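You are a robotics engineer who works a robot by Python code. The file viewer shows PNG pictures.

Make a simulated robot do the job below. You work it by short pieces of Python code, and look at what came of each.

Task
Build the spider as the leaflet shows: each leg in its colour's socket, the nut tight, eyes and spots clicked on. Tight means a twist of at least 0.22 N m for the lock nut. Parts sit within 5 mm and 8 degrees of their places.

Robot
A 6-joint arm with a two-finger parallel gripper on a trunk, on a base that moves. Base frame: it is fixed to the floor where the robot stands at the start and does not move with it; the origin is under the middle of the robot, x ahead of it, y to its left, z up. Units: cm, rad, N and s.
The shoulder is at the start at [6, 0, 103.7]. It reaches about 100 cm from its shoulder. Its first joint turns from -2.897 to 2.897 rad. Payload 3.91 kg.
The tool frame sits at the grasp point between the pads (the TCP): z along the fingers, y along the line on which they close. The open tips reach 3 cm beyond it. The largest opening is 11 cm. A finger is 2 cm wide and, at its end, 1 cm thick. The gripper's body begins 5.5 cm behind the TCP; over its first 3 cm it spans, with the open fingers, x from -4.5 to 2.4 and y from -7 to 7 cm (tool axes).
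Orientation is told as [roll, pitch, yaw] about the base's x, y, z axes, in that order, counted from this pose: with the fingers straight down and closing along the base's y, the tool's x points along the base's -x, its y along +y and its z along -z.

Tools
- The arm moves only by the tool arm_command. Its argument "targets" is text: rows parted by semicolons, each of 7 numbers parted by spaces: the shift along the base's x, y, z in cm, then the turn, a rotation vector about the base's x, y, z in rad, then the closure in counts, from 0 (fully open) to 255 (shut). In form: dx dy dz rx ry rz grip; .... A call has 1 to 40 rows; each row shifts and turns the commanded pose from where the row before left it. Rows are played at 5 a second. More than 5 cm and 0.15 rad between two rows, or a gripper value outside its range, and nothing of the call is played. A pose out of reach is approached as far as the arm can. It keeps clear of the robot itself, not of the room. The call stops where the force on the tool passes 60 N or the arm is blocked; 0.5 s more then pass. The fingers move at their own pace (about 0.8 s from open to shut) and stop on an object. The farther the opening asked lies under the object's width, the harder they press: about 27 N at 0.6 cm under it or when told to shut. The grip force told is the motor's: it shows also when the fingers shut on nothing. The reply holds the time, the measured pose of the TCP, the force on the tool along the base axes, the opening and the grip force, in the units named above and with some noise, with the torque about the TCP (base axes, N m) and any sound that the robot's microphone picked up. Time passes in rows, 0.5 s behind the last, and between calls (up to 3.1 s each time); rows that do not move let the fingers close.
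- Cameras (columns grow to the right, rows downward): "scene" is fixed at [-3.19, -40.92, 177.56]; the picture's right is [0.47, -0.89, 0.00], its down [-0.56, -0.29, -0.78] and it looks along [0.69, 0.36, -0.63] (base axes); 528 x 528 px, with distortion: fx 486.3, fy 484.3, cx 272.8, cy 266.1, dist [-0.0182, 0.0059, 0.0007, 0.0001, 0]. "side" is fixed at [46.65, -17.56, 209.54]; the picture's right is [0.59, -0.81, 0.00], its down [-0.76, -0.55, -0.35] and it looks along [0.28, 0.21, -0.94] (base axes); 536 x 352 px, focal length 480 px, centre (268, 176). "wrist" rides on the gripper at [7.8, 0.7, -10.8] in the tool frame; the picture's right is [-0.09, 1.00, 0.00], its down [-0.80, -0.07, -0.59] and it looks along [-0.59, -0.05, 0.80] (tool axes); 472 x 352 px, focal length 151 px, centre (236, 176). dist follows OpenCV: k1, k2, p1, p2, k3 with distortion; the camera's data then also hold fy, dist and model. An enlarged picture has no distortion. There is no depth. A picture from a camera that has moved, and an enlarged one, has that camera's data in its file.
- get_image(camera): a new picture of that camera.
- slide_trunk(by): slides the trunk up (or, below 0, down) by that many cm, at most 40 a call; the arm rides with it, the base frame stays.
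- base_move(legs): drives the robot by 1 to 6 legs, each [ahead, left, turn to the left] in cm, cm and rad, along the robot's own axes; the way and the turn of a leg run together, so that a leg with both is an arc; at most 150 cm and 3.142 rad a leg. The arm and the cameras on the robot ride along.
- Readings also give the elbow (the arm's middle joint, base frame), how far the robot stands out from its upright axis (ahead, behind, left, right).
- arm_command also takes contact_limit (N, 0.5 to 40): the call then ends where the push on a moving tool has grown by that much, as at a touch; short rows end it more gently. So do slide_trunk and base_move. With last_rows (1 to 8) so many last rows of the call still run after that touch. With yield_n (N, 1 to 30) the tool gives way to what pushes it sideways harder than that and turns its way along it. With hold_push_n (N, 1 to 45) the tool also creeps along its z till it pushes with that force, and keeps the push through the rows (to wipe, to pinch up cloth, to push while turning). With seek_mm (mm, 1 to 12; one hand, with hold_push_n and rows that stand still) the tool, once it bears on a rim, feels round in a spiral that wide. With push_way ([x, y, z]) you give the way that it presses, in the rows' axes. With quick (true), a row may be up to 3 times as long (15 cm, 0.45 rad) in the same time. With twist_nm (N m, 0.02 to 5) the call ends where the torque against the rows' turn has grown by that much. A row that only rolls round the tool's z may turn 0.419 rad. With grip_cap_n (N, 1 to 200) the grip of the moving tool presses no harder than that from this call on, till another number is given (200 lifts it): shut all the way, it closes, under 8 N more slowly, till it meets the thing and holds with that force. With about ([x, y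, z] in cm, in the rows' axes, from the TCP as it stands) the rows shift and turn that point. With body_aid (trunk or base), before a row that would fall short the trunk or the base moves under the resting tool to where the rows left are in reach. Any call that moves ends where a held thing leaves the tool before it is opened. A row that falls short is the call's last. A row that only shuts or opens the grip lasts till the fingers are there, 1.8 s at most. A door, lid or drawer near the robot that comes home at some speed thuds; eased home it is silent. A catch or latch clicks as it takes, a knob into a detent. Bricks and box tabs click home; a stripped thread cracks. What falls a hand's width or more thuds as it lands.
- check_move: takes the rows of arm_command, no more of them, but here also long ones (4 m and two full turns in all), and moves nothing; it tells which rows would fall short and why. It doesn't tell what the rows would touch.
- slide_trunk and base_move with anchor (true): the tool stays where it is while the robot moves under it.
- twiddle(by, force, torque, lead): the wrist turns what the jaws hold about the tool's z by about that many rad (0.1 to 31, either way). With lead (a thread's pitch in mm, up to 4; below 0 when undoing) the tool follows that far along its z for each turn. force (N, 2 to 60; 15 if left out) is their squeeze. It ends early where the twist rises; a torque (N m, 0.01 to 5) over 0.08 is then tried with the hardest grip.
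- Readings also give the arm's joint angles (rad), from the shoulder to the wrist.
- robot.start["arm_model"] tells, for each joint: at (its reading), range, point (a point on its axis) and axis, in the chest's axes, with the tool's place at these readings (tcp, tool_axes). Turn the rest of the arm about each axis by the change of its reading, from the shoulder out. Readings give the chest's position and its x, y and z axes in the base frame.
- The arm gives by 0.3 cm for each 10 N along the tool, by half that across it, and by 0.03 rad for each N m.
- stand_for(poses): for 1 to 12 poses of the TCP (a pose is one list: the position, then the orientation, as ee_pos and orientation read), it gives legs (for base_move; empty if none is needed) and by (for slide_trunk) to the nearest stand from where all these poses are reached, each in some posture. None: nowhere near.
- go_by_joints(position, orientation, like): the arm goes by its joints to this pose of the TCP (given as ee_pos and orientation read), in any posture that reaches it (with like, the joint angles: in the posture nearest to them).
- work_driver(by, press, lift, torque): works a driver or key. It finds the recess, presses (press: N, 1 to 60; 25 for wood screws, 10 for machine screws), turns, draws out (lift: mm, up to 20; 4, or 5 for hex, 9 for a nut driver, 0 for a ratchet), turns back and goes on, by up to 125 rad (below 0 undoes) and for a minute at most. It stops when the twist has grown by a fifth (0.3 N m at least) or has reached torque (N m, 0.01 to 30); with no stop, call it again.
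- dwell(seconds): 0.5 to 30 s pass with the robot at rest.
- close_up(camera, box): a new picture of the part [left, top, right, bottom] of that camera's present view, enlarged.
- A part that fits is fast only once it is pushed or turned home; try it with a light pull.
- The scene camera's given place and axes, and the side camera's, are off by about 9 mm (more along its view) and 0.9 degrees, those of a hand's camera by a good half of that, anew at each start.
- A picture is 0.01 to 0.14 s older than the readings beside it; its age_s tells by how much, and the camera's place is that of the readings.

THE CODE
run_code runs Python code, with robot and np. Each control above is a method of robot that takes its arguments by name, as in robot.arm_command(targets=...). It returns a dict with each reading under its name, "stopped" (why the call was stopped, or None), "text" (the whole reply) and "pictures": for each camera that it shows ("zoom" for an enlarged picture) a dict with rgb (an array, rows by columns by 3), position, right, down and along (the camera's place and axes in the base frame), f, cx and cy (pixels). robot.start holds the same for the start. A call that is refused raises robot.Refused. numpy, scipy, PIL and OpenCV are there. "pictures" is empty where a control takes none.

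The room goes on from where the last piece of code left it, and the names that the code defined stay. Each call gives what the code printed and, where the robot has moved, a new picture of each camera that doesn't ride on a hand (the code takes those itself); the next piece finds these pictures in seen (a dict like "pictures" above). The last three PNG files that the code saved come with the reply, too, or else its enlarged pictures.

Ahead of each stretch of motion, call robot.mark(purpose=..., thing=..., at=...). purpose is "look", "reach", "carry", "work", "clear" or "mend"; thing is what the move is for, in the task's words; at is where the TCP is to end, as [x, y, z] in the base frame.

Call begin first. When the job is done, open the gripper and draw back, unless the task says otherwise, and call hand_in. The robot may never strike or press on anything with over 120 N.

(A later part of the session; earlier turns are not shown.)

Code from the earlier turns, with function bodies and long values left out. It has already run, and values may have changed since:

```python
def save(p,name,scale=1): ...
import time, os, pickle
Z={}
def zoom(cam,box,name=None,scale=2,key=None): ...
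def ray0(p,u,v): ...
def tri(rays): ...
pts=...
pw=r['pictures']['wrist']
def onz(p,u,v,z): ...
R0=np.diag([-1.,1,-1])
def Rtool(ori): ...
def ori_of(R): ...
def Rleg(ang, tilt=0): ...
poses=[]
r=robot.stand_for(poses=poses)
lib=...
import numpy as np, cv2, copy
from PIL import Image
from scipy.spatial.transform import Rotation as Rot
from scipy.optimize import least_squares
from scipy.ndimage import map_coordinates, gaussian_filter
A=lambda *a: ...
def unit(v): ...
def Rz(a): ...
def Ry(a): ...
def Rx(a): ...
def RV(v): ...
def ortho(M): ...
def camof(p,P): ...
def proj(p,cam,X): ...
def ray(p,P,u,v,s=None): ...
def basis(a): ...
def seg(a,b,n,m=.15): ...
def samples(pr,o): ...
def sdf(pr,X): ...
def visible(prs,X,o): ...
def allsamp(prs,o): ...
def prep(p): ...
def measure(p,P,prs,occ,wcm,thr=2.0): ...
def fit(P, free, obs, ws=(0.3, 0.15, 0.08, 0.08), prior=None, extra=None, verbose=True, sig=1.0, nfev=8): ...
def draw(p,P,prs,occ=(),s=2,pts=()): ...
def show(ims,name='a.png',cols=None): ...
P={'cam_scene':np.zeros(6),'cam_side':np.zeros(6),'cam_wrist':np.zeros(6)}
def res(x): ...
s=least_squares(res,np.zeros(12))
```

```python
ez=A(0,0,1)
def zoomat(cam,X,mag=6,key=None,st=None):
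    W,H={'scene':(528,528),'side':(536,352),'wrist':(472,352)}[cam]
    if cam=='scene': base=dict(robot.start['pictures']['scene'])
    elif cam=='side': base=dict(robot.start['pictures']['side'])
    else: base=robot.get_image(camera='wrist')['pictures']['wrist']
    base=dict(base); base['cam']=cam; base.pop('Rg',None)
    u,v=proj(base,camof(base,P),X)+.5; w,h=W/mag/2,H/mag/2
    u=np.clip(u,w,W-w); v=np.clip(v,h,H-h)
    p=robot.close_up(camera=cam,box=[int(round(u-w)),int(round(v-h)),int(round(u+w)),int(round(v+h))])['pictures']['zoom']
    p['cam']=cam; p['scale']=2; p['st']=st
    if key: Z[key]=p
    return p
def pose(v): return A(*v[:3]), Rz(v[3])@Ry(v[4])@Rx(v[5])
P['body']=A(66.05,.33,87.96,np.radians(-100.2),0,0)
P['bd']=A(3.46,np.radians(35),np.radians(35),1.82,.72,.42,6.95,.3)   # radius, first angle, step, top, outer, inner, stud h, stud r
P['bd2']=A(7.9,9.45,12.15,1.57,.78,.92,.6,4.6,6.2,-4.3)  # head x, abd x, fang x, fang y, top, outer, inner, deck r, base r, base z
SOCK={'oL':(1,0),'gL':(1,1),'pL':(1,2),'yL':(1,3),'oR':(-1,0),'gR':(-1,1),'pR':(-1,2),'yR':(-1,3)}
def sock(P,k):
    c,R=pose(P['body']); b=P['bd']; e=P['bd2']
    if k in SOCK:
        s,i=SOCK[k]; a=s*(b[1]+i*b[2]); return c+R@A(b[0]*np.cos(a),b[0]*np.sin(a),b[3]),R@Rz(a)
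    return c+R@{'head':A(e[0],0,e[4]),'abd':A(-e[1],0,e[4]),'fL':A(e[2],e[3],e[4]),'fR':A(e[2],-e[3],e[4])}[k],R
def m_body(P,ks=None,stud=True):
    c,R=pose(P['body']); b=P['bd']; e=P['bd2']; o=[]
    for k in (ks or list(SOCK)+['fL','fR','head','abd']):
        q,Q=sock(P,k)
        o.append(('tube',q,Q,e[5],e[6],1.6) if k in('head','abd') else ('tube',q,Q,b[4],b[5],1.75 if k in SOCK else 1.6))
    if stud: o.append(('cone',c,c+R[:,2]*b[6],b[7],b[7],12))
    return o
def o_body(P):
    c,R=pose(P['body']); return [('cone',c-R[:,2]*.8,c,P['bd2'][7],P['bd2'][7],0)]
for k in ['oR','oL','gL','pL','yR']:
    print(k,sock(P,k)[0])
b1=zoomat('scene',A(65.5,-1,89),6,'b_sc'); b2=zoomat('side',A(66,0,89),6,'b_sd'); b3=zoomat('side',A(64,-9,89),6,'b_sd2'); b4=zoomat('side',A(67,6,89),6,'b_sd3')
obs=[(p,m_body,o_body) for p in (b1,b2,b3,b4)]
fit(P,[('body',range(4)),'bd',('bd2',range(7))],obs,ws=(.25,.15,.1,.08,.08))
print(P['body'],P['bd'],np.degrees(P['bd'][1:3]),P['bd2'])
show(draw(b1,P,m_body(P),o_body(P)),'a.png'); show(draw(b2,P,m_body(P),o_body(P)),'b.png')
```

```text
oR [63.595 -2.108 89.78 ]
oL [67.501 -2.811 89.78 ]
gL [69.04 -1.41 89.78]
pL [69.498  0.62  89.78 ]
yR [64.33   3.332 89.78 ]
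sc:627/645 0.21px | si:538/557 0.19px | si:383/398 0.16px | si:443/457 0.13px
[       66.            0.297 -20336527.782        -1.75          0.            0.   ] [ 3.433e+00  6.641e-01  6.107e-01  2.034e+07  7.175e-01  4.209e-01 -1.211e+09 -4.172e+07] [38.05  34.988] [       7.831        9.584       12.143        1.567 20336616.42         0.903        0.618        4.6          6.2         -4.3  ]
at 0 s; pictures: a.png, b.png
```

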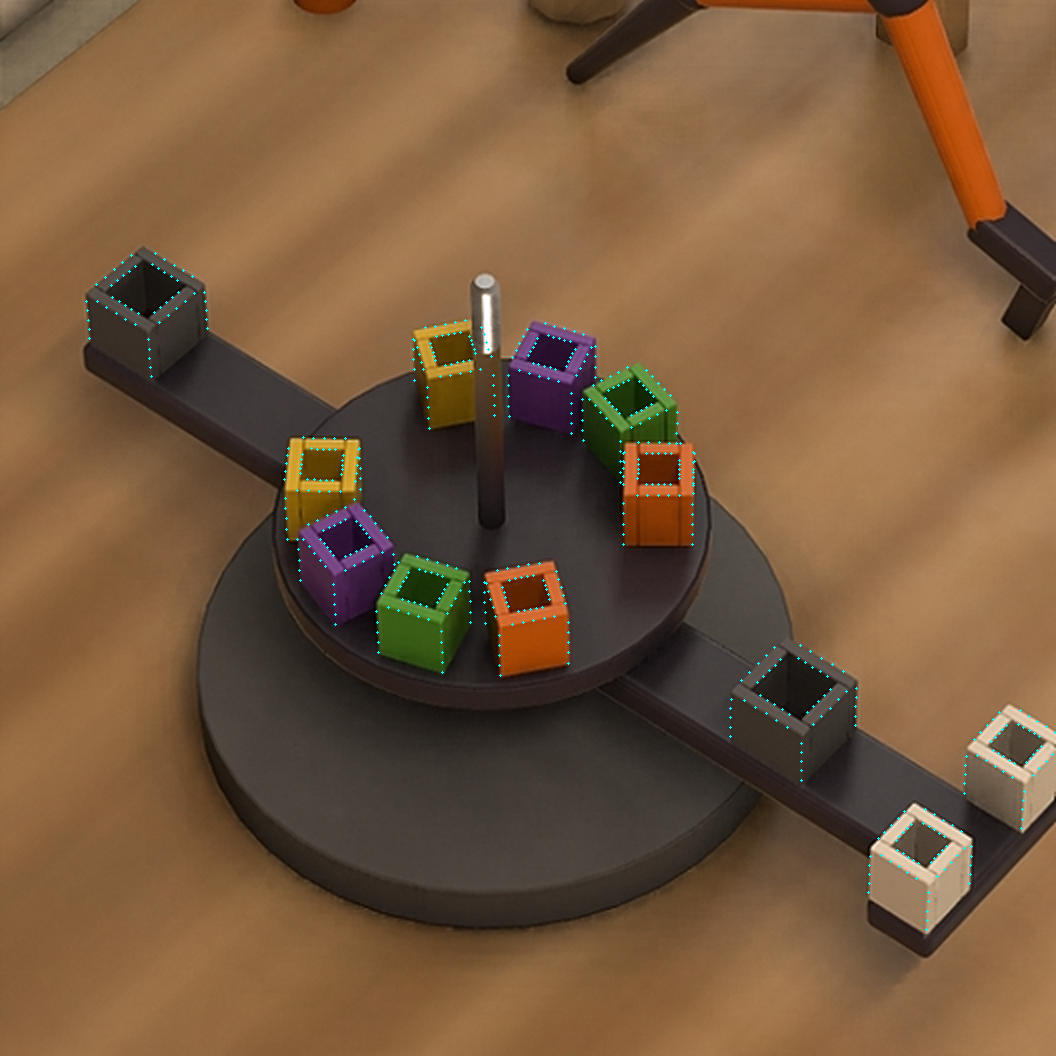

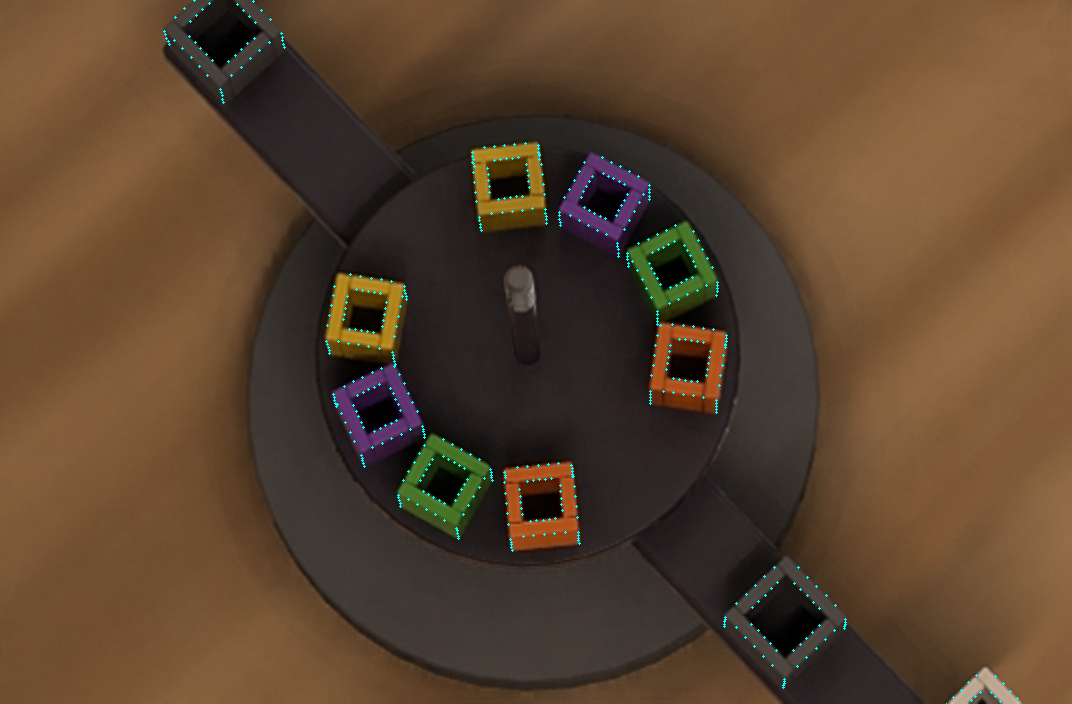

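```python
P['body']=A(66.0,.297,87.96,-1.75,0,0); P['bd'][3]=1.8; P['bd'][6]=6.95; P['bd'][7]=.3; P['bd2'][4]=.8
fit(P,[('body',range(4)),('bd',[0,1,2,4,5,7]),('bd2',range(7))],obs,ws=(.15,.08,.08))
print(P['body'],P['bd'],np.degrees(P['bd'][1:3]),P['bd2'])
# leg: peg half, peg len, hip x0, hip x1, hip half w, hip h, fem x, fem z, knee x,z, ankle x,z, foot x,z
P['lg']=A(.36,1.7,-.45,1.9,.45,.9,1.8,.45,4.9,4.8,8.0,-0.2,9.6,-6.1)
P['lr']=A(.52,.55,.65,.5,.48,.52,.45,.25,.08) # femur r0,r1, knee r, tibia r0,r1, ankle r, tars r0,r1, bevel
def leg_pts(P,v):
    c,R=v if isinstance(v,tuple) else pose(v); g=P['lg']
    return {k:c+R@A(x,0,z) for k,(x,z) in dict(peg=(0,-g[1]),fem=g[6:8],knee=g[8:10],ank=g[10:12],foot=g[12:14]).items()}
def m_leg(P,v):
    c,R=v if isinstance(v,tuple) else pose(v); g=P['lg']; r=P['lr']; q=leg_pts(P,(c,R))
    return [('box',c+R@A(0,0,-g[1]/2),R,A(g[0],g[0],g[1]/2),.04),('box',c+R@A((g[2]+g[3])/2,0,g[5]/2),R,A((g[3]-g[2])/2,g[4],g[5]/2),r[8]),
      ('cone',q['fem'],q['knee'],r[0],r[1],12),('sph',q['knee'],r[2]),('cone',q['knee'],q['ank'],r[3],r[4],12),('sph',q['ank'],r[5]),('cone',q['ank'],q['foot'],r[6],r[7],12),('sph',q['foot'],r[7])]
# hand picks for the first guess
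o2={'knee':[('sc_o2',498,314),('sd_o2',529,207)],'ank':[('sc_o2',316,569),('sd_o2',358,417)],'foot':[('sc_o2',221,833),('sd_o2',281,577)],'peg':[('sc_o2',664,484),('sd_o2',711,207)],
 'hipend':[('sc_o2',688,386),('sd_o2',730,142)],'fem':[('sc_o2',622,432),('sd_o2',664,200)]}
X={k:tri([ray(Z[a],P,u,v) for a,u,v in o])[0] for k,o in o2.items()}
for k,v in X.items(): print(k,v)
print([np.linalg.norm(X[a]-X[b]) for a,b in [('knee','ank'),('ank','foot'),('knee','foot'),('knee','peg'),('peg','foot'),('fem','knee')]])
g1={'knee':[('sc_rack',366,296),('sd_rack',711,421)],'ank':[('sc_rack',259,394),('sd_rack',624,411)],'foot':[('sc_rack',225,546),('sd_rack',592,459)],'hipend':[('sc_rack',543,503),('sd_rack',845,601)],'fem':[('sc_rack',476,482),('sd_rack',792,560)]}
X1={k:tri([ray(Z[a],P,u,v) for a,u,v in o])[0] for k,o in g1.items()}
s1=res.X['rack2']-(res.X['rack6']-res.X['rack2'])/4; print(s1)
for k,v in X1.items(): print(k,Rz(-np.radians(79.7))@(v-s1))
```

```text
sc:645/656 0.21px | si:561/581 0.19px | si:389/403 0.16px | si:468/481 0.14px
[66.     0.298 87.814 -1.75   0.     0.   ] [3.433 0.664 0.611 1.8   0.718 0.421 6.95  0.287] [38.027 34.986] [ 7.833  9.582 12.145  1.567  0.824  0.903  0.618  4.6    6.2   -4.3  ]
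knee [61.977 19.953 90.916]
ank [56.427 20.878 87.958]
foot [52.945 21.478 82.937]
peg [65.483 19.115 82.87 ]
hipend [66.667 19.114 84.903]
fem [64.654 19.403 85.156]
[np.float64(6.356410304074068), np.float64(6.1399546040598505), np.float64(12.147659733275196), np.float64(8.816734061366523), np.float64(12.759235445034859), np.float64(6.375512874165042)]
[88.532  1.169 89.272]
knee [ 5.391 -0.011  4.954]
ank [8.754 0.018 0.039]
foot [ 9.977 -0.025 -5.881]
hipend [-0.214 -0.086  1.134]
fem [1.804 0.006 0.795]
at 0 s; pictures: none, as the robot has not moved
```

```python
P['lg']=A(.37,1.7,-.45,1.9,.45,.9,1.8,.5,5.39,4.7,8.75,-0.2,9.98,-6.13)
legpicks={
'g1':{'knee':[('sc_rack',366,296),('sd_rack',711,421)],'foot':[('sc_rack',225,546),('sd_rack',592,459)]},
'o2':{'knee':o2['knee'],'foot':o2['foot']},
'o1':{'knee':pts['o1knee'],'foot':pts['o1foot']},
'p1':{'knee':pts['p1knee'],'foot':pts['p1foot']},
'y1':{'knee':pts['y1knee'],'foot':pts['y1foot']},
'g2':{'knee':pts['g2knee'],'ank':[('sc_rack',499,343),('sd_rack',847,338)]},
'p2':{'knee':pts['p2knee'],'foot':[('sc_far',821,785),('sd_far',993,623)]},
'y2':{'knee':[('sc_fang',204,693),('sd_body',1121,870)],'foot':[('sc_fang',386,673),('sd_body',1334,667)]}}
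for k,d in legpicks.items():
    X={n:tri([ray(Z[a],P,u,v) for a,u,v in o])[0] for n,o in d.items()}; n2=[n for n in X if n!='knee'][0]
    w=X[n2]-X['knee']; yaw=np.arctan2(w[1],w[0]); q=leg_pts(P,np.zeros(6)); w0=q[n2]-q['knee']
    pit=np.arctan2(w0[2],w0[0])-np.arctan2(w[2],np.hypot(w[0],w[1])); R=Rz(yaw)@Ry(pit)
    P[k]=A(*(X['knee']-R@q['knee']),yaw,pit,0); print(k,P[k][:3],np.degrees(P[k][3:]),np.linalg.norm(w)/np.linalg.norm(w0))
LEGS=list(legpicks)
legobs=[]
for k in LEGS:
    q=leg_pts(P,P[k]); c=(q['knee']*2+q['foot']+q['peg'])/4
    for cam,mag in(('scene',6),('side',5.5)):
        p=zoomat(cam,c,mag,k+'_'+cam); legobs.append((p,(lambda P,k=k:m_leg(P,P[k])),None))
t=time.time()
for k in LEGS: fit(P,[(k,range(5))],[o for o in legobs if o[0] is Z[k+'_scene'] or o[0] is Z[k+'_side']],ws=(.25,.15))
fit(P,LEGS+[('lg',[0,1,2,3,4,5,6,8,9,10,11,12,13]),'lr'],legobs,ws=(.2,.12,.08),nfev=6,prior={'lg':(P['lg'].copy(),.2),'lr':(P['lr'].copy(),.1)})
print(time.time()-t,P['lg'],P['lr'])
for k in LEGS: print(k,P[k][:3],np.degrees(P[k][3:]),leg_pts(P,P[k])['foot'])
show([draw(Z[k+'_scene'],P,m_leg(P,P[k]),s=1.5) for k in('o2','y1')],'a.png')
show([draw(Z[k+'_side'],P,m_leg(P,P[k]),s=1.5) for k in('o2','y1')],'b.png')
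```

```text
g1 [88.527  1.168 89.528] [79.53   0.029  0.   ] 1.000205187585532
o2 [64.725 19.489 84.33 ] [170.413 -25.972   0.   ] 1.0327425009823024
o1 [81.021 -4.044 84.471] [ 80.734 -25.471   0.   ] 1.040326466834293
p1 [115.375  -3.758  89.635] [78.712  0.137  0.   ] 1.0080933610901803
y1 [108.369 -22.661  84.567] [ 77.916 -25.01    0.   ] 1.0247703078369508
g2 [103.368  10.388  84.388] [-147.763  -24.829    0.   ] 1.0165522338287893
p2 [ 94.958 -24.216  84.378] [ 19.364 -24.365   0.   ] 0.9745278975931857
y2 [ 59.631 -17.455  84.421] [-10.835 -25.237   0.   ] 1.0328189685476938
sc:121/190 0.99px | si:130/183 0.88px
sc:72/167 1.32px | si:88/165 1.04px
sc:75/193 1.24px | si:90/167 1.19px
sc:138/182 0.78px | si:139/187 0.93px
sc:81/175 1.24px | si:90/174 1.04px
sc:97/144 0.98px | si:103/132 0.90px
sc:133/171 0.73px | si:112/165 0.72px
sc:86/183 1.10px | si:111/159 0.76px
sc:170/191 0.35px | si:175/189 0.39px | sc:108/169 0.43px | si:101/166 0.44px | sc:101/198 0.54px | si:108/169 0.63px | sc:158/183 0.31px | si:171/194 0.34px | sc:109/180 0.73px | si:115/171 0.60px | sc:119/144 0.34px | si:118/129 0.25px | sc:168/179 0.36px | si:163/170 0.28px | sc:99/190 0.99px | si:139/161 0.42px
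66.62947845458984 [ 0.365  1.75  -0.276  2.082  0.456  1.004  1.827  0.5    5.449  4.78   8.87  -0.11  10.094 -5.963] [0.458 0.597 0.727 0.603 0.516 0.547 0.498 0.281 0.096]
g1 [88.434  1.089 89.418] [79.078  0.166 -0.174] [90.361 10.98  83.426]
o2 [64.58  19.575 84.131] [171.114 -27.303   0.159] [53.014 21.366 83.462]
o1 [81.334 -4.095 84.353] [ 83.024 -25.74   -2.488] [83.009  7.467 83.371]
p1 [115.372  -3.845  89.512] [79.022  0.206 -0.204] [117.311   6.04   83.514]
y1 [108.543 -22.567  84.243] [ 79.057 -25.874  -0.75 ] [110.837 -11.11   83.284]
g2 [103.459  10.461  84.366] [-147.665  -23.533    0.205] [93.64  4.22 82.93]
p2 [ 94.867 -24.295  84.361] [ 20.03  -24.266  -0.308] [105.825 -20.334  83.074]
y2 [ 59.656 -17.449  84.276] [-10.691 -25.73   -0.042] [ 71.135 -19.621  83.286]
at 0 s; pictures: a.png, b.png
```

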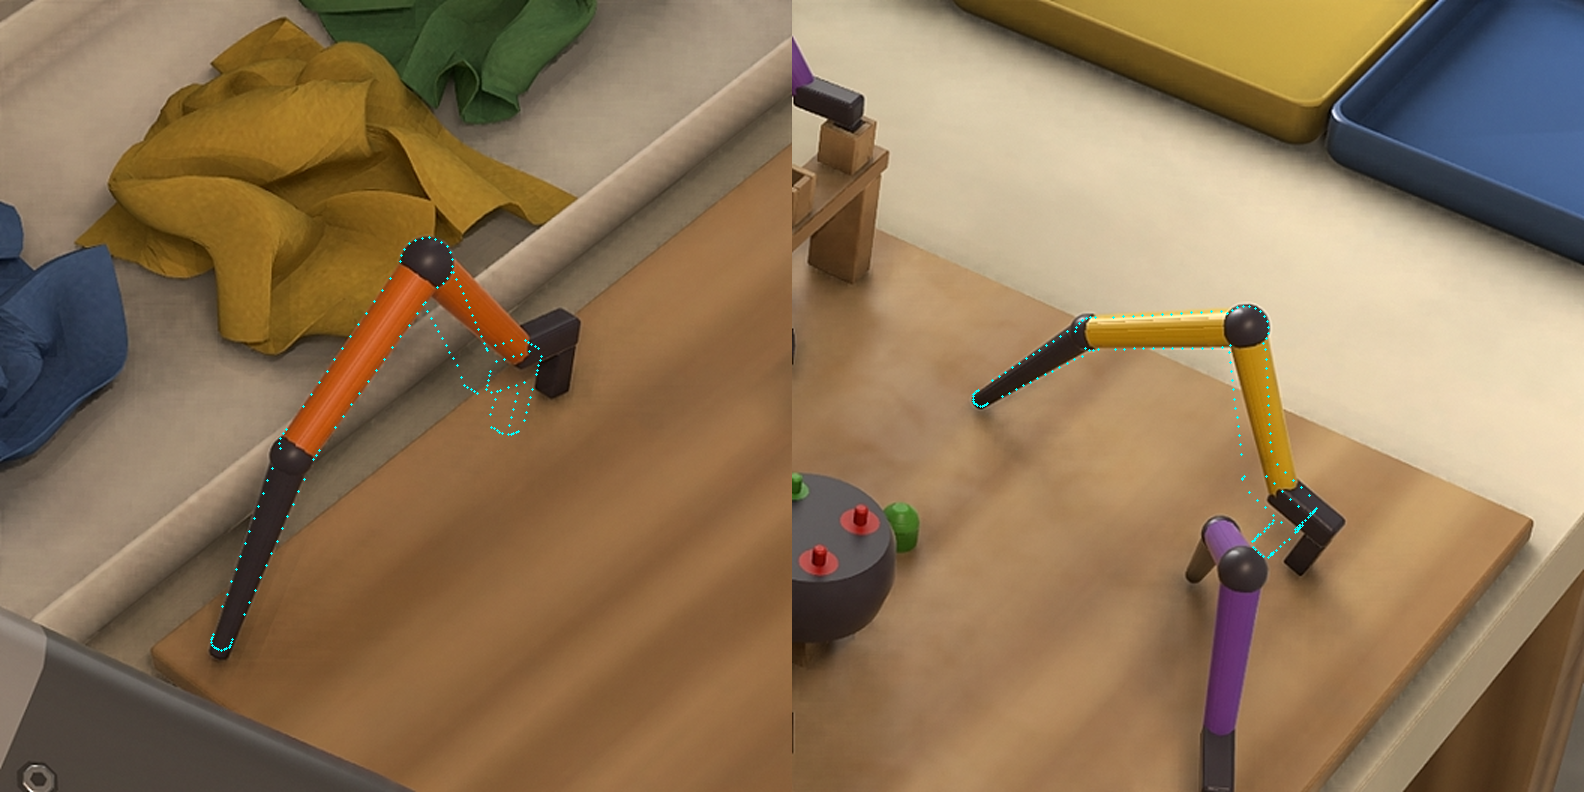

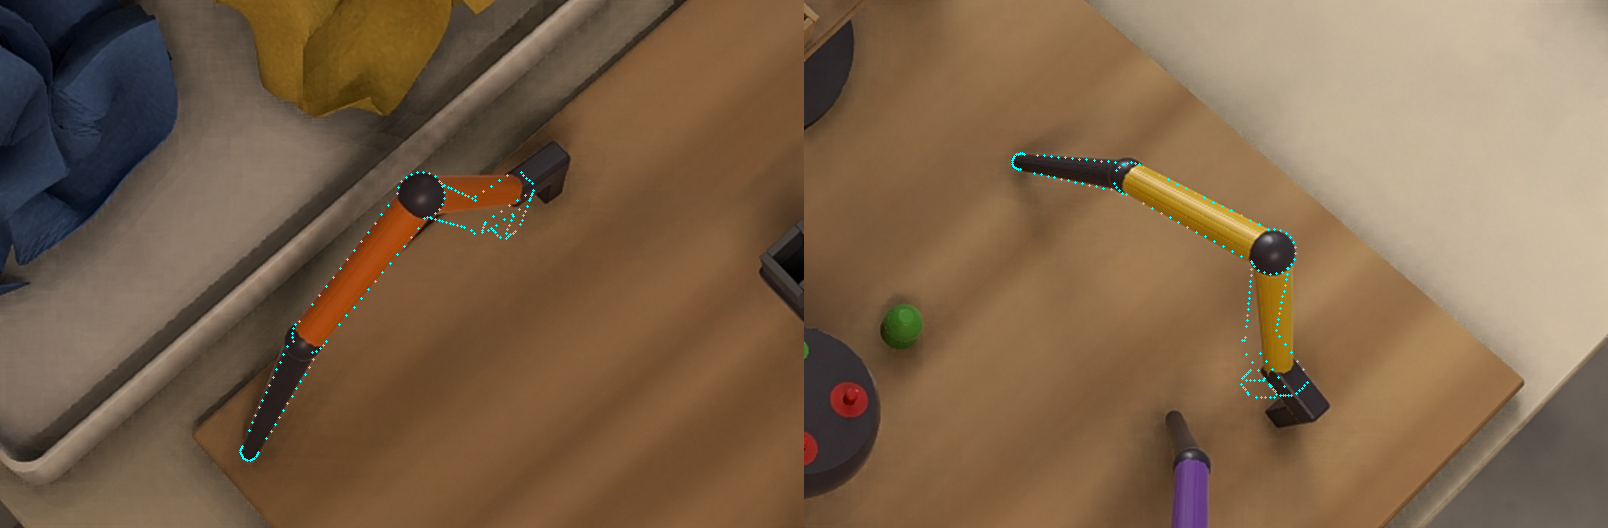

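```python
P['lg']=A(.365,1.75,-.35,2.05,.456,1.0,1.82,.5)
P['ls_g']=A(5.449,4.78,8.87,-.11,10.094,-5.96); P['ls_p']=P['ls_g'].copy()
P['ls_o']=A(6.4,4.78,10.55,-.11,12.0,-5.96); P['ls_y']=A(6.3,4.78,10.3,-.11,11.7,-5.96)
P['lr']=A(.46,.6,.727,.6,.516,.547,.498,.28,.09)
def leg_pts(P,v,col):
    c,R=v if isinstance(v,tuple) else pose(v); g=P['lg']; s=P['ls_'+col[0]]
    return {k:c+R@A(x,0,z) for k,(x,z) in dict(peg=(0,-g[1]),fem=g[6:8],knee=s[0:2],ank=s[2:4],foot=s[4:6]).items()}
def m_leg(P,v,col):
    c,R=v if isinstance(v,tuple) else pose(v); g=P['lg']; r=P['lr']; q=leg_pts(P,(c,R),col)
    return [('box',c+R@A(0,0,-g[1]/2),R,A(g[0],g[0],g[1]/2),.04),('box',c+R@A((g[2]+g[3])/2,0,g[5]/2),R,A((g[3]-g[2])/2,g[4],g[5]/2),r[8]),
      ('cone',q['fem'],q['knee'],r[0],r[1],12),('sph',q['knee'],r[2]),('cone',q['knee'],q['ank'],r[3],r[4],12),('sph',q['ank'],r[5]),('cone',q['ank'],q['foot'],r[6],r[7],12),('sph',q['foot'],r[7])]
for k in ['o1','o2','y1','y2']:
    d=legpicks[k]; X={n:tri([ray(Z[a],P,u,v) for a,u,v in o])[0] for n,o in d.items()}
    w=X['foot']-X['knee']; yaw=np.arctan2(w[1],w[0]); q=leg_pts(P,np.zeros(6),k); w0=q['foot']-q['knee']
    pit=np.arctan2(w0[2],w0[0])-np.arctan2(w[2],np.hypot(w[0],w[1])); R=Rz(yaw)@Ry(pit)
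    P[k]=A(*(X['knee']-R@q['knee']),yaw,pit,0)
legobs={k:[(Z[k+'_'+cam],(lambda P,k=k:m_leg(P,P[k],k)),None) for cam in('scene','side')] for k in LEGS}
t=time.time()
for c in 'gpoy':
    fit(P,[(c+'1',range(5)),(c+'2',range(5)),'ls_'+c],legobs[c+'1']+legobs[c+'2'],ws=(.3,.2,.12),nfev=6,prior={'ls_'+c:(P['ls_'+c].copy(),[.5,.1,.5,.1,.5,.1])})
fit(P,LEGS+[('lg',range(7)),'lr']+['ls_'+c for c in 'gpoy'],sum(legobs.values(),[]),ws=(.12,.08),nfev=5,prior={'lg':(P['lg'].copy(),.2),'lr':(P['lr'].copy(),.1)})
print(time.time()-t,P['lg'],P['lr'])
for c in 'gpoy': print(c,P['ls_'+c])
for k in LEGS: q=leg_pts(P,P[k],k); print(k,P[k][:3],np.degrees(P[k][3:]),q['foot'],q['peg'])
show([draw(Z[k+'_scene'],P,m_leg(P,P[k],k),s=1.5) for k in('o2','y1')],'a.png')
```

```text
sc:159/190 0.31px | si:169/188 0.40px | sc:117/144 0.32px | si:118/133 0.27px
sc:153/181 0.29px | si:171/194 0.35px | sc:169/177 0.34px | si:156/165 0.25px
sc:179/190 0.37px | si:163/163 0.30px | sc:150/168 0.34px | si:164/167 0.42px
sc:172/183 0.33px | si:166/167 0.35px | sc:178/188 0.46px | si:164/166 0.52px
sc:166/195 0.27px | si:170/188 0.30px | sc:169/171 0.20px | si:169/172 0.26px | sc:185/193 0.32px | si:165/165 0.20px | sc:163/185 0.31px | si:174/194 0.29px | sc:186/187 0.25px | si:173/174 0.20px | sc:126/147 0.27px | si:122/134 0.20px | sc:171/179 0.26px | si:165/172 0.22px | sc:182/187 0.22px | si:164/166 0.42px
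52.27108955383301 [ 0.372  1.643 -0.332  2.045  0.451  0.949  1.837  0.5  ] [0.45  0.597 0.728 0.609 0.516 0.596 0.502 0.277 0.103]
g [ 5.477  4.808  8.841 -0.056 10.08  -5.855]
p [ 5.294  4.869  8.763  0.145 10.147 -5.659]
o [ 6.26   4.855 10.405  0.13  12.093 -5.7  ]
y [ 5.999  4.901 10.008  0.208 11.642 -5.624]
g1 [88.426  1.08  89.397] [79.119  0.157  0.055] [90.321 10.964 83.515] [88.424  1.076 87.754]
o2 [66.13  19.21  84.233] [170.01  -19.757   0.159] [53.022 21.504 82.956] [65.583 19.302 82.686]
o1 [80.786 -5.409 84.294] [ 80.579 -19.785  -0.065] [82.971  7.719 83.023] [80.879 -4.861 82.748]
p1 [115.4    -3.806  89.556] [79.402  1.511  0.061] [117.232   6.019  83.632] [115.39   -3.848  87.914]
y1 [108.05  -23.645  84.397] [ 77.367 -20.175  -0.221] [110.886 -11.094  83.133] [108.18  -23.094  82.854]
g2 [103.388  10.413  84.316] [-147.716  -24.157    0.215] [93.599  4.202 83.099] [102.823  10.048  82.817]
p2 [ 94.915 -24.285  84.372] [ 20.054 -23.041  -0.222] [105.774 -20.344  83.136] [ 95.521 -24.07   82.86 ]
y2 [ 58.611 -17.284  84.232] [-10.47  -20.472  -0.211] [ 71.267 -19.644  83.035] [ 59.175 -17.395  82.693]
at 0 s; pictures: a.png
```

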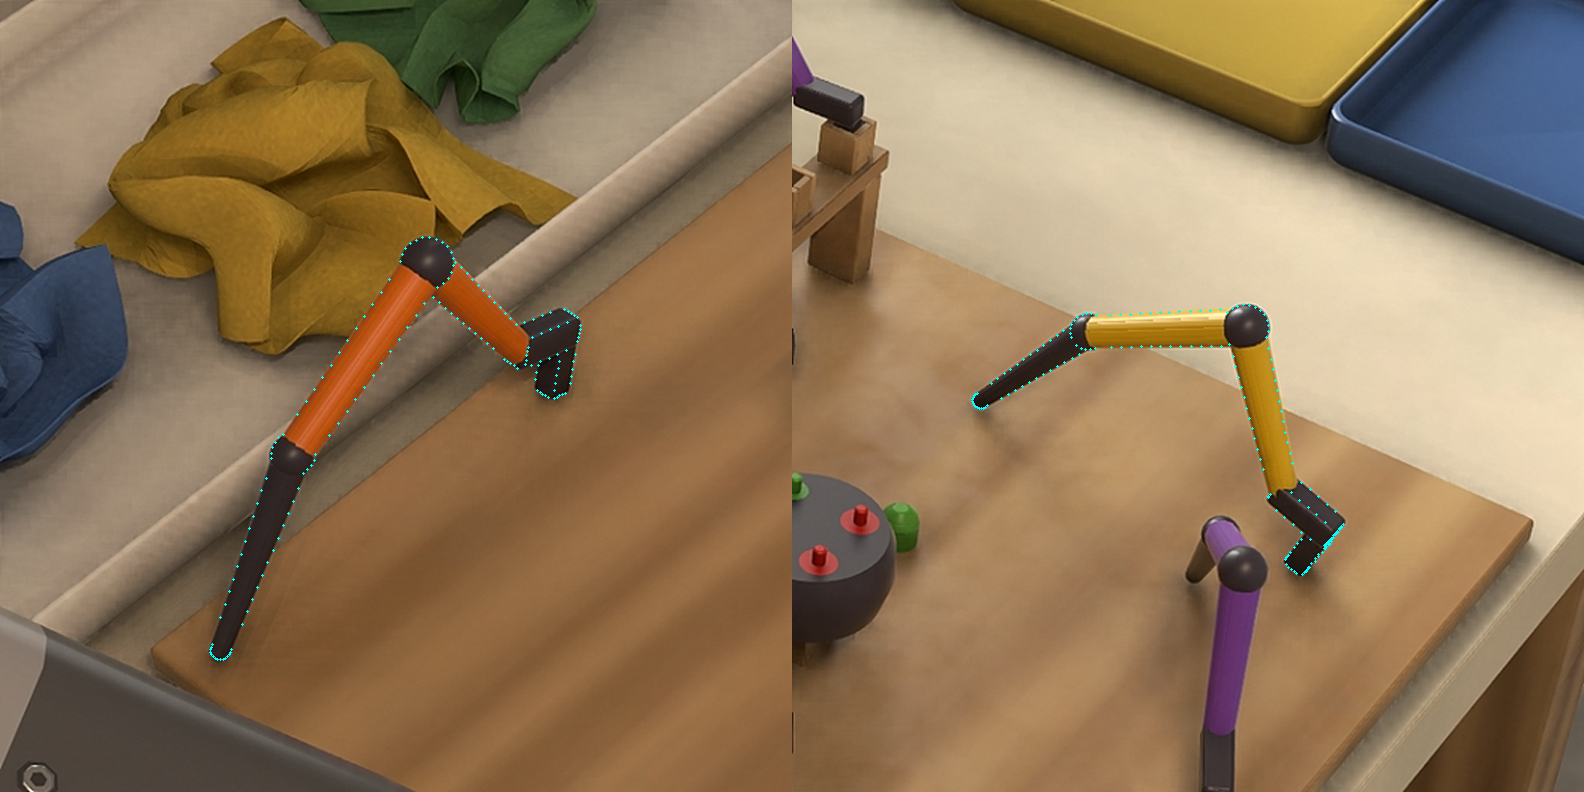

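```python
P['lz']=A(.425,4.87,.835,.14,-5.68); P['lk']=A(8.3,8.3,10.25,9.8)
def leg_pts(P,v,col):
    c,R=v if isinstance(v,tuple) else pose(v); g=P['lg']; s=P['lz']; L=P['lk']['gpoy'.index(col[0])]
    return {k:c+R@A(x,0,z) for k,(x,z) in dict(peg=(0,-g[1]),fem=g[6:8],knee=(g[6]+s[0]*L,s[1]),ank=(g[6]+s[2]*L,s[3]),foot=(g[6]+L,s[4])).items()}
P['g1'][4]+=np.radians(1.2);P['g2'][4]+=np.radians(1.2)
fit(P,LEGS+[('lg',range(8)),'lr','lz','lk'],sum(legobs.values(),[]),ws=(.15,.08),nfev=6,prior={'lg':(P['lg'].copy(),.1),'lr':(P['lr'].copy(),.1)})
print(P['lg'],P['lr'],P['lz'],P['lk'])
for k in LEGS: q=leg_pts(P,P[k],k); print(k,P[k][:3],np.degrees(P[k][3:]),q['foot'][2],q['peg'][2])
AM=robot.start['arm_model']; JI=[0,1,3,4,5,6]
def fk(q):
    R=np.eye(3); t=np.zeros(3); pts_=[]
    for j in JI:
        a=unit(AM['axis'][j]); p=A(*AM['point'][j]); Q=RV(a*(q[j]-AM['at'][j])); pts_.append(R@p+t); t=R@(p-Q@p)+t; R=R@Q
    return R@A(*AM['tcp'])+t, R@ortho(np.array(AM['tool_axes']).T), pts_
LO=np.array([r[0] for r in AM['range']]); HI=np.array([r[1] for r in AM['range']])
def ik(x,R,q0):
    def f(v):
        q=np.zeros(7); q[JI]=v; p,Q,_=fk(q); return np.r_[p-x,30*Rot.from_matrix(Q@R.T).as_rotvec()]
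    s=least_squares(f,np.array(q0)[JI]); q=np.zeros(7); q[JI]=s.x; return q,np.linalg.norm(s.fun)
def test_stand(bx,by,h,cz,poses,verbose=True):
    c=A(bx,by,cz); B=Rz(h); out=[]
    for nm,x,R in poses:
        xl=B.T@(x-c); Rl=B.T@R; a=np.arctan2(xl[1],xl[0]-6); yaw=ori_of(Rl)[2]; q7=(a-yaw+np.pi)%(2*np.pi)-np.pi
        q,e=ik(xl,Rl,[-a,.6,0,1.2,0,1.3,q7]); m=np.min(np.minimum(q-LO,HI-q)[JI]); out.append((nm,q,e,m))
        if verbose: print(nm,q[JI].round(2),round(e,2),round(m,2))
    return out
GR=A(1.5,0,3.0-.1)   # TCP in the leg's frame
PS=[]
for k in LEGS: c,R=pose(P[k]); PS.append((k,c+R@GR,R@R0)); 
for k in SOCK: c,R=sock(P,k); PS.append((k,c+R@GR,R@R0))
test_stand(78,-58,np.radians(80),103.7,PS);
```

```text
sc:173/195 0.26px | si:170/191 0.30px | sc:168/171 0.22px | si:169/172 0.30px | sc:186/192 0.32px | si:163/164 0.19px | sc:170/186 0.34px | si:175/194 0.27px | sc:185/187 0.29px | si:172/174 0.24px | sc:127/147 0.35px | si:125/135 0.26px | sc:168/178 0.28px | si:162/170 0.23px | sc:181/187 0.27px | si:166/167 0.45px
[ 0.373  1.639 -0.315  2.051  0.455  0.949  1.788  0.433] [0.445 0.6   0.728 0.609 0.517 0.597 0.502 0.277 0.103] [ 0.436  4.836  0.841  0.076 -5.756] [ 8.371  8.262 10.281  9.798]
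g1 [88.404  1.073 89.424] [78.986  0.82   0.202] 83.52327239822732 87.78542765734588
o2 [66.133 19.209 84.234] [169.998 -19.948   0.154] 82.94084217894016 82.69331106465073
o1 [80.782 -5.415 84.295] [ 80.559 -19.979  -0.066] 83.00968798960793 82.75523822659426
p1 [115.423  -3.809  89.512] [79.648  0.558  0.043] 83.65862497446793 87.87344280261591
y1 [108.034 -23.651  84.398] [ 77.262 -20.804  -0.156] 83.13255072722775 82.86616118991488
g2 [103.396  10.414  84.304] [-147.737  -23.727    0.22 ] 83.12206829094237 82.803564258468
p2 [ 94.933 -24.28   84.312] [ 20.069 -24.081  -0.222] 83.15755497061313 82.81563535416213
y2 [ 58.603 -17.284  84.226] [-10.451 -21.115  -0.213] 83.03064632365003 82.69759266041886
g1 [-0.11  0.82  1.33  0.01  1.01  0.13] 0.0 1.0
o2 [-0.35  1.19  0.69  0.36  1.17 -1.35] 0.0 0.65
o1 [-0.29  0.72  1.95 -0.6   0.17  0.85] 0.0 0.7
p1 [ 0.36  0.94  1.09 -0.    1.12 -0.35] 0.0 0.88
y1 [ 0.57  0.63  1.91  0.58  0.33 -1.05] 0.0 0.74
g2 [ 0.18  1.28  0.51  0.25  1.68 -2.5 ] 0.0 0.32
p2 [ 0.26  0.61  2.39 -2.07  0.34  2.83] 0.0 0.17
y2 [-0.96  0.78  1.74 -0.25  0.95  2.72] 0.0 0.28
oL [-0.52  0.7   1.55  0.    0.88  3.01] 0.0 -0.0
gL [-0.47  0.73  1.5   0.    0.91  2.34] 0.0 0.66
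pL [-0.45  0.78  1.4   0.    0.96  1.71] 0.0 1.05
yL [-0.46  0.83  1.3   0.    1.01  1.11] 0.0 1.0
oR [-0.63  0.75  1.47  0.    0.93 -1.85] 0.0 1.08
gR [-0.63  0.8   1.37  0.    0.98 -1.24] 0.0 1.03
pR [-0.59  0.84  1.27  0.    1.02 -0.66] 0.0 0.98
yR [-0.55  0.87  1.22  0.    1.05 -0.1 ] 0.0 0.96
at 0 s; pictures: none, as the robot has not moved
```

```python
for bx,by in[(66,-55.5),(70,-56)]:
  for cz in(103.7,96,90,85):
    o=test_stand(bx,by,np.radians(80),cz,PS,False); low=[]
    for nm,q,e,m in o:
        _,_,pp=fk(q); a,b=pp[1],pp[2]; t=np.linspace(0,1,30)[:,None]; L=a+(b-a)*t; L=L[L[:,0]>26]
        low.append(L[:,2].min()+cz if len(L) else 200)
    w=min(o,key=lambda x:x[3]); s=min(o,key=lambda x:abs(x[1][5]))
    print(bx,by,cz,'err',round(max(x[2] for x in o),2),'margin',w[0],round(w[3],2),'q6',s[0],round(s[1][5],2),'minq4',round(min(x[1][3] for x in o),2),'low',round(min(low),1))
test_stand(68,-56,np.radians(80),90,PS);
for nm,k,u,v,z in [('spot1','sd_body',288,902,84.1),('spot2','sd_rack',353,566,84.1),('spot3','sd_rack',1231,454,84.2),('red2','sd_far',536,153,84.3),('grn1','sd_far',786,542,84),('grn2','sd_fang',566,436,84),('cap','sd_rack',1248,184,85.5)]:
    o,d=ray(Z[k],P,u,v); print(nm,o+d*(z-o[2])/d[2])
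```

```text
66 -55.5 103.7 err 0.0 margin g2 0.14 q6 p2 0.2 minq4 0.22 low 109.6
66 -55.5 96 err 0.0 margin g2 0.01 q6 p2 0.28 minq4 0.15 low 103.8
66 -55.5 90 err 0.0 margin g2 -0.14 q6 p2 0.51 minq4 0.01 low 98.1
66 -55.5 85 err 0.19 margin g2 -0.37 q6 p2 0.69 minq4 -0.31 low 90.9
70 -56 103.7 err 0.0 margin oL 0.15 q6 o1 0.18 minq4 0.37 low 111.1
70 -56 96 err 0.0 margin g2 0.1 q6 p2 0.31 minq4 0.32 low 105.6
70 -56 90 err 0.0 margin g2 -0.03 q6 p2 0.55 minq4 0.22 low 100.4
70 -56 85 err 0.0 margin g2 -0.16 q6 p2 0.73 minq4 0.08 low 95.4
g1 [ 0.07  0.67  1.16  0.    1.33 -0.05] 0.0 0.68
o2 [-0.21  0.98  0.7   0.35  1.4  -1.41] 0.0 0.61
o1 [-0.06  0.41  1.78 -0.03  0.61  0.08] 0.0 0.87
p1 [ 0.5   0.92  0.72 -0.    1.52 -0.5 ] 0.0 0.49
y1 [ 0.77  0.45  1.64  0.33  0.8  -0.92] 0.0 1.01
g2 [ 0.31  1.29  0.11  0.23  2.1  -2.54] 0.0 -0.09
p2 [ 0.31  0.23  2.14 -0.58  0.53  1.2 ] 0.0 0.51
y2 [-0.81  0.39  1.86 -0.27  1.18  2.52] 0.0 0.48
oL [-0.33  0.44  1.51  0.    1.19  2.81] 0.0 0.19
gL [-0.28  0.49  1.44  0.    1.21  2.15] 0.0 0.8
pL [-0.26  0.55  1.35  0.    1.24  1.52] 0.0 0.76
yL [-0.28  0.6   1.26  0.    1.28  0.93] 0.0 0.73
oR [-0.45  0.47  1.46  0.    1.21 -2.02] 0.0 0.8
gR [-0.46  0.53  1.37  0.    1.24 -1.4 ] 0.0 0.77
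pR [-0.43  0.59  1.28  0.    1.27 -0.82] 0.0 0.74
yR [-0.39  0.63  1.22  0.    1.29 -0.26] 0.0 0.71
spot1 [49.789 -0.717 84.1  ]
spot2 [82.959 14.658 84.1  ]
spot3 [101.713  -4.969  84.2  ]
red2 [112.996   9.132  84.3  ]
grn1 [103.201 -10.918  84.   ]
grn2 [ 89.622 -21.249  84.   ]
cap [109.11   -0.613  85.5  ]
at 0 s; pictures: none, as the robot has not moved
```

```python
def brief(r):
    print({k:r[k] for k in ('stopped','clock','ee_pos','orientation','wrist_force','wrist_torque','finger_gap','grasp_force','joint angles') if k in r})
    known=('clock','ee_pos','orientation','wrist_force','wrist_torque','finger_gap','grasp_force','joint angles','elbow','trunk travel','robot x','stands out','chest')
    ex=[l for l in r['text'].split('\n') if not l.startswith(known)]
    if ex: print(ex)
th=np.radians(80); ch=A(71-.13,-55.8+25); L=np.linalg.norm(ch)/(2*np.sin(th/2))*th; d=np.arctan2(ch[1],ch[0])-th/2
legs=[[0,-25,0],[round(L*np.cos(d),1),round(L*np.sin(d),1),round(th,3)]]; print(legs)
robot.mark(purpose='reach',thing='green leg',at=[116.8,-47.6,102.5])
r=robot.base_move(legs=legs); print(r['text'])
if not r['stopped']:
    r=robot.slide_trunk(by=-10.5); print(r['text'])
LAST=r
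```

```text
[[0, -25, 0], [np.float64(37.5), np.float64(-75.1), np.float64(1.396)]]
clock: 6.0
ee_pos: [116.89, -48.99, 113.53]
orientation: [0.002, 0.001, 1.387]
wrist_force: [-0.4, 0.1, -0.4]
wrist_torque: [0.0, 0.03, -0.02]
finger_gap: 11.0
grasp_force: 0.0
joint angles: [1.196, 0.346, 0.0, 1.415, 0.0, 1.381, -1.196]
elbow: [81.39, -49.17, 145.7]
trunk travel left (down, up): [-45.2, 8.8]
robot x, y, heading: [71.31, -56.91, 1.387]
stands out: [28.0, 28.0, 28.0, 50.7]
chest position: [71.11, -56.98, 103.58]
chest axes: [[0.183, 0.9831, 0.0003], [-0.9831, 0.183, 0.0011], [0.001, -0.0005, 1.0]]
cut short: leg 2
clock: 7.8
ee_pos: [117.02, -48.93, 103.09]
orientation: [0.002, 0.001, 1.385]
wrist_force: [-0.1, 0.2, -0.4]
wrist_torque: [0.01, 0.0, -0.04]
finger_gap: 11.0
grasp_force: 0.1
joint angles: [1.196, 0.346, 0.0, 1.414, 0.0, 1.381, -1.196]
elbow: [81.63, -48.82, 135.23]
trunk travel left (down, up): [-34.7, 19.3]
robot x, y, heading: [71.3, -56.91, 1.385]
stands out: [28.0, 28.0, 28.0, 50.7]
chest position: [71.1, -56.87, 93.16]
chest axes: [[0.1832, 0.9831, 0.0001], [-0.9831, 0.1832, 0.0012], [0.0011, -0.0003, 1.0]]
at 8 s; pictures: scene, side
```

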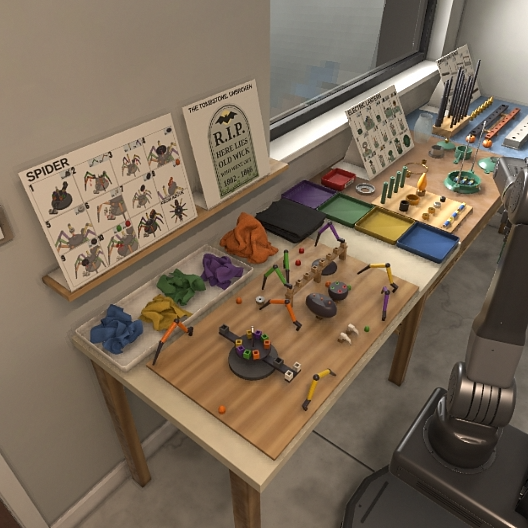

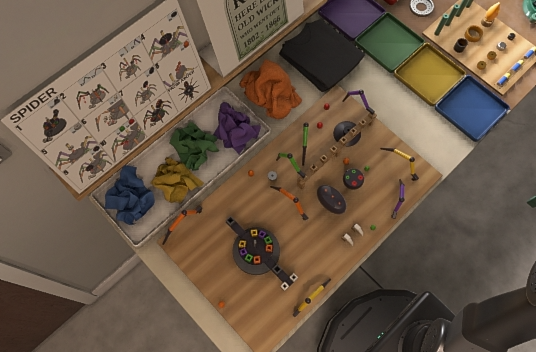

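```python
def S_of(r):
    s=np.r_[r['ee_pos'],r['orientation']].astype(float); q=r['joint angles']; h=r['robot x, y, heading'][2]
    g=h-q[0]-q[6]-q[4]*np.cos(q[5]); s[5]+=2*np.pi*np.round((g-s[5])/(2*np.pi)); return s
def R_of(s): return Rz(s[5])@Ry(s[4])@Rx(s[3])@R0
def S_from(x,R,near):
    o=ori_of(R); o[2]+=2*np.pi*np.round((near-o[2])/(2*np.pi)); return np.r_[x,o]
def cnt(gap): return float(np.clip(255*(1-gap/11),0,255))
def plan(s0,g0,wps,vmax=4.0,wmax=.14,blend=3.0,ease=2,fast=None):
    # wps: list of (state, grip counts[, blend]); smooth polyline, sampled in rows
    K=[np.r_[s0,g0]]+[np.r_[w[0],w[1]] for w in wps]; B=[w[2] if len(w)>2 else blend for w in wps]
    def dist(a,b): return max(np.linalg.norm(a[:3]-b[:3])/vmax,np.linalg.norm(a[3:6]-b[3:6])/wmax,1e-6)
    C=[K[0]]
    for i in range(1,len(K)-1):
        la,lb=dist(K[i-1],K[i]),dist(K[i],K[i+1]); r=B[i-1]/vmax; a=K[i]+(K[i-1]-K[i])*min(r/la,.5 if i>1 else .9); b=K[i]+(K[i+1]-K[i])*min(r/lb,.5 if i<len(K)-2 else .9)
        for t in np.linspace(0,1,9): C.append((1-t)**2*a+2*t*(1-t)*K[i]+t*t*b)
    C.append(K[-1]); C=np.array(C); u=np.r_[0,np.cumsum([dist(C[i],C[i+1]) for i in range(len(C)-1)])]
    n=1
    while True:
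        i=np.arange(n); v=np.minimum(1,np.minimum((i+1)/(ease+1),(n-i)/(ease+1)))
        if v.sum()>=u[-1]: break
        n+=1
    uu=np.cumsum(v)/v.sum()*u[-1]
    return np.array([C[0]]+[[np.interp(x,u,C[:,j]) for j in range(7)] for x in uu])
def rows_of(T):
    o=[]
    for a,b in zip(T[:-1],T[1:]):
        o.append(' '.join('%.4f'%x for x in np.r_[b[:3]-a[:3],Rot.from_matrix(R_of(b)@R_of(a).T).as_rotvec()])+' %d'%int(round(b[6])))
    return o
CMD=S_of(LAST); GRIP=0; LOG=[]
def run(T,hold=0,quiet=False,**kw):
    global CMD,GRIP,LAST
    rows=rows_of(T)+['0 0 0 0 0 0 %d'%int(round(T[-1][6]))]*hold
    for i in range(0,len(rows),40):
        r=robot.arm_command(targets='; '.join(rows[i:i+40]),**kw)
        if r['stopped']: break
    LAST=r; GRIP=T[-1][6]; m=S_of(r); CMD=m if r['stopped'] else T[-1][:6].copy(); LOG.append((T[-1].copy(),r['text']))
    if not quiet: brief(r); print('rows',len(rows),'meas-aim',m-T[-1][:6])
    return r
def chk(T):
    rows=rows_of(T); print(len(rows),robot.check_move(targets='; '.join(rows[:40]))['text'])
def leg_grip(k,tilt_less=0,gr=None):
    c,R=pose(P[k]); gr=GR if gr is None else gr; Rt=R@Ry(tilt_less); tip=c+R@A(gr[0],0,gr[2]-3)
    a=np.arctan2(tip[1]+51,tip[0]-72.4); return S_from(tip+Rt[:,2]*3,Rt@R0,a)
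GR=A(1.5,0,3.1)
g=leg_grip('g1'); g[3]=g[4]=0; h=g.copy(); h[2]+=7.5; print(g)
T=plan(CMD,GRIP,[(np.r_[h[:2]+A(3,-5),h[2]+2.5,h[3:]],cnt(4)),(h,cnt(3.6))],blend=5)
chk(T)
robot.mark(purpose='reach',thing='green leg',at=list(g[:3]))
r=run(T)
pw=robot.get_image(camera='wrist')['pictures']['wrist']; save(pw,'a.png',2.5); print(pw['position'],pw['age_s'])
tip=S_of(r)[:3]-A(0,0,1)
save(zoomat('scene',tip,5),'b.png',2)
```

```text
[88.71   2.586 92.502  0.     0.     1.379]
17 every row is in reach
{'stopped': None, 'clock': 12.6, 'ee_pos': [88.59, 2.65, 99.96], 'orientation': [0.0, 0.005, 1.381], 'wrist_force': [-0.5, 0.5, 0.2], 'wrist_torque': [0.0, 0.04, 0.02], 'finger_gap': 3.61, 'grasp_force': 0.1, 'joint angles': [-0.002, 0.618, 0.0, 1.107, 0.0, 1.417, 0.007]}
["joints allow a turn about the tool's z of: [2.967, -2.967]"]
rows 17 meas-aim [-0.12   0.064 -0.042  0.     0.005  0.002]
[ 86.51  -4.83 110.89] 0.038
at 13 s; pictures: scene, side, a.png, b.png
```

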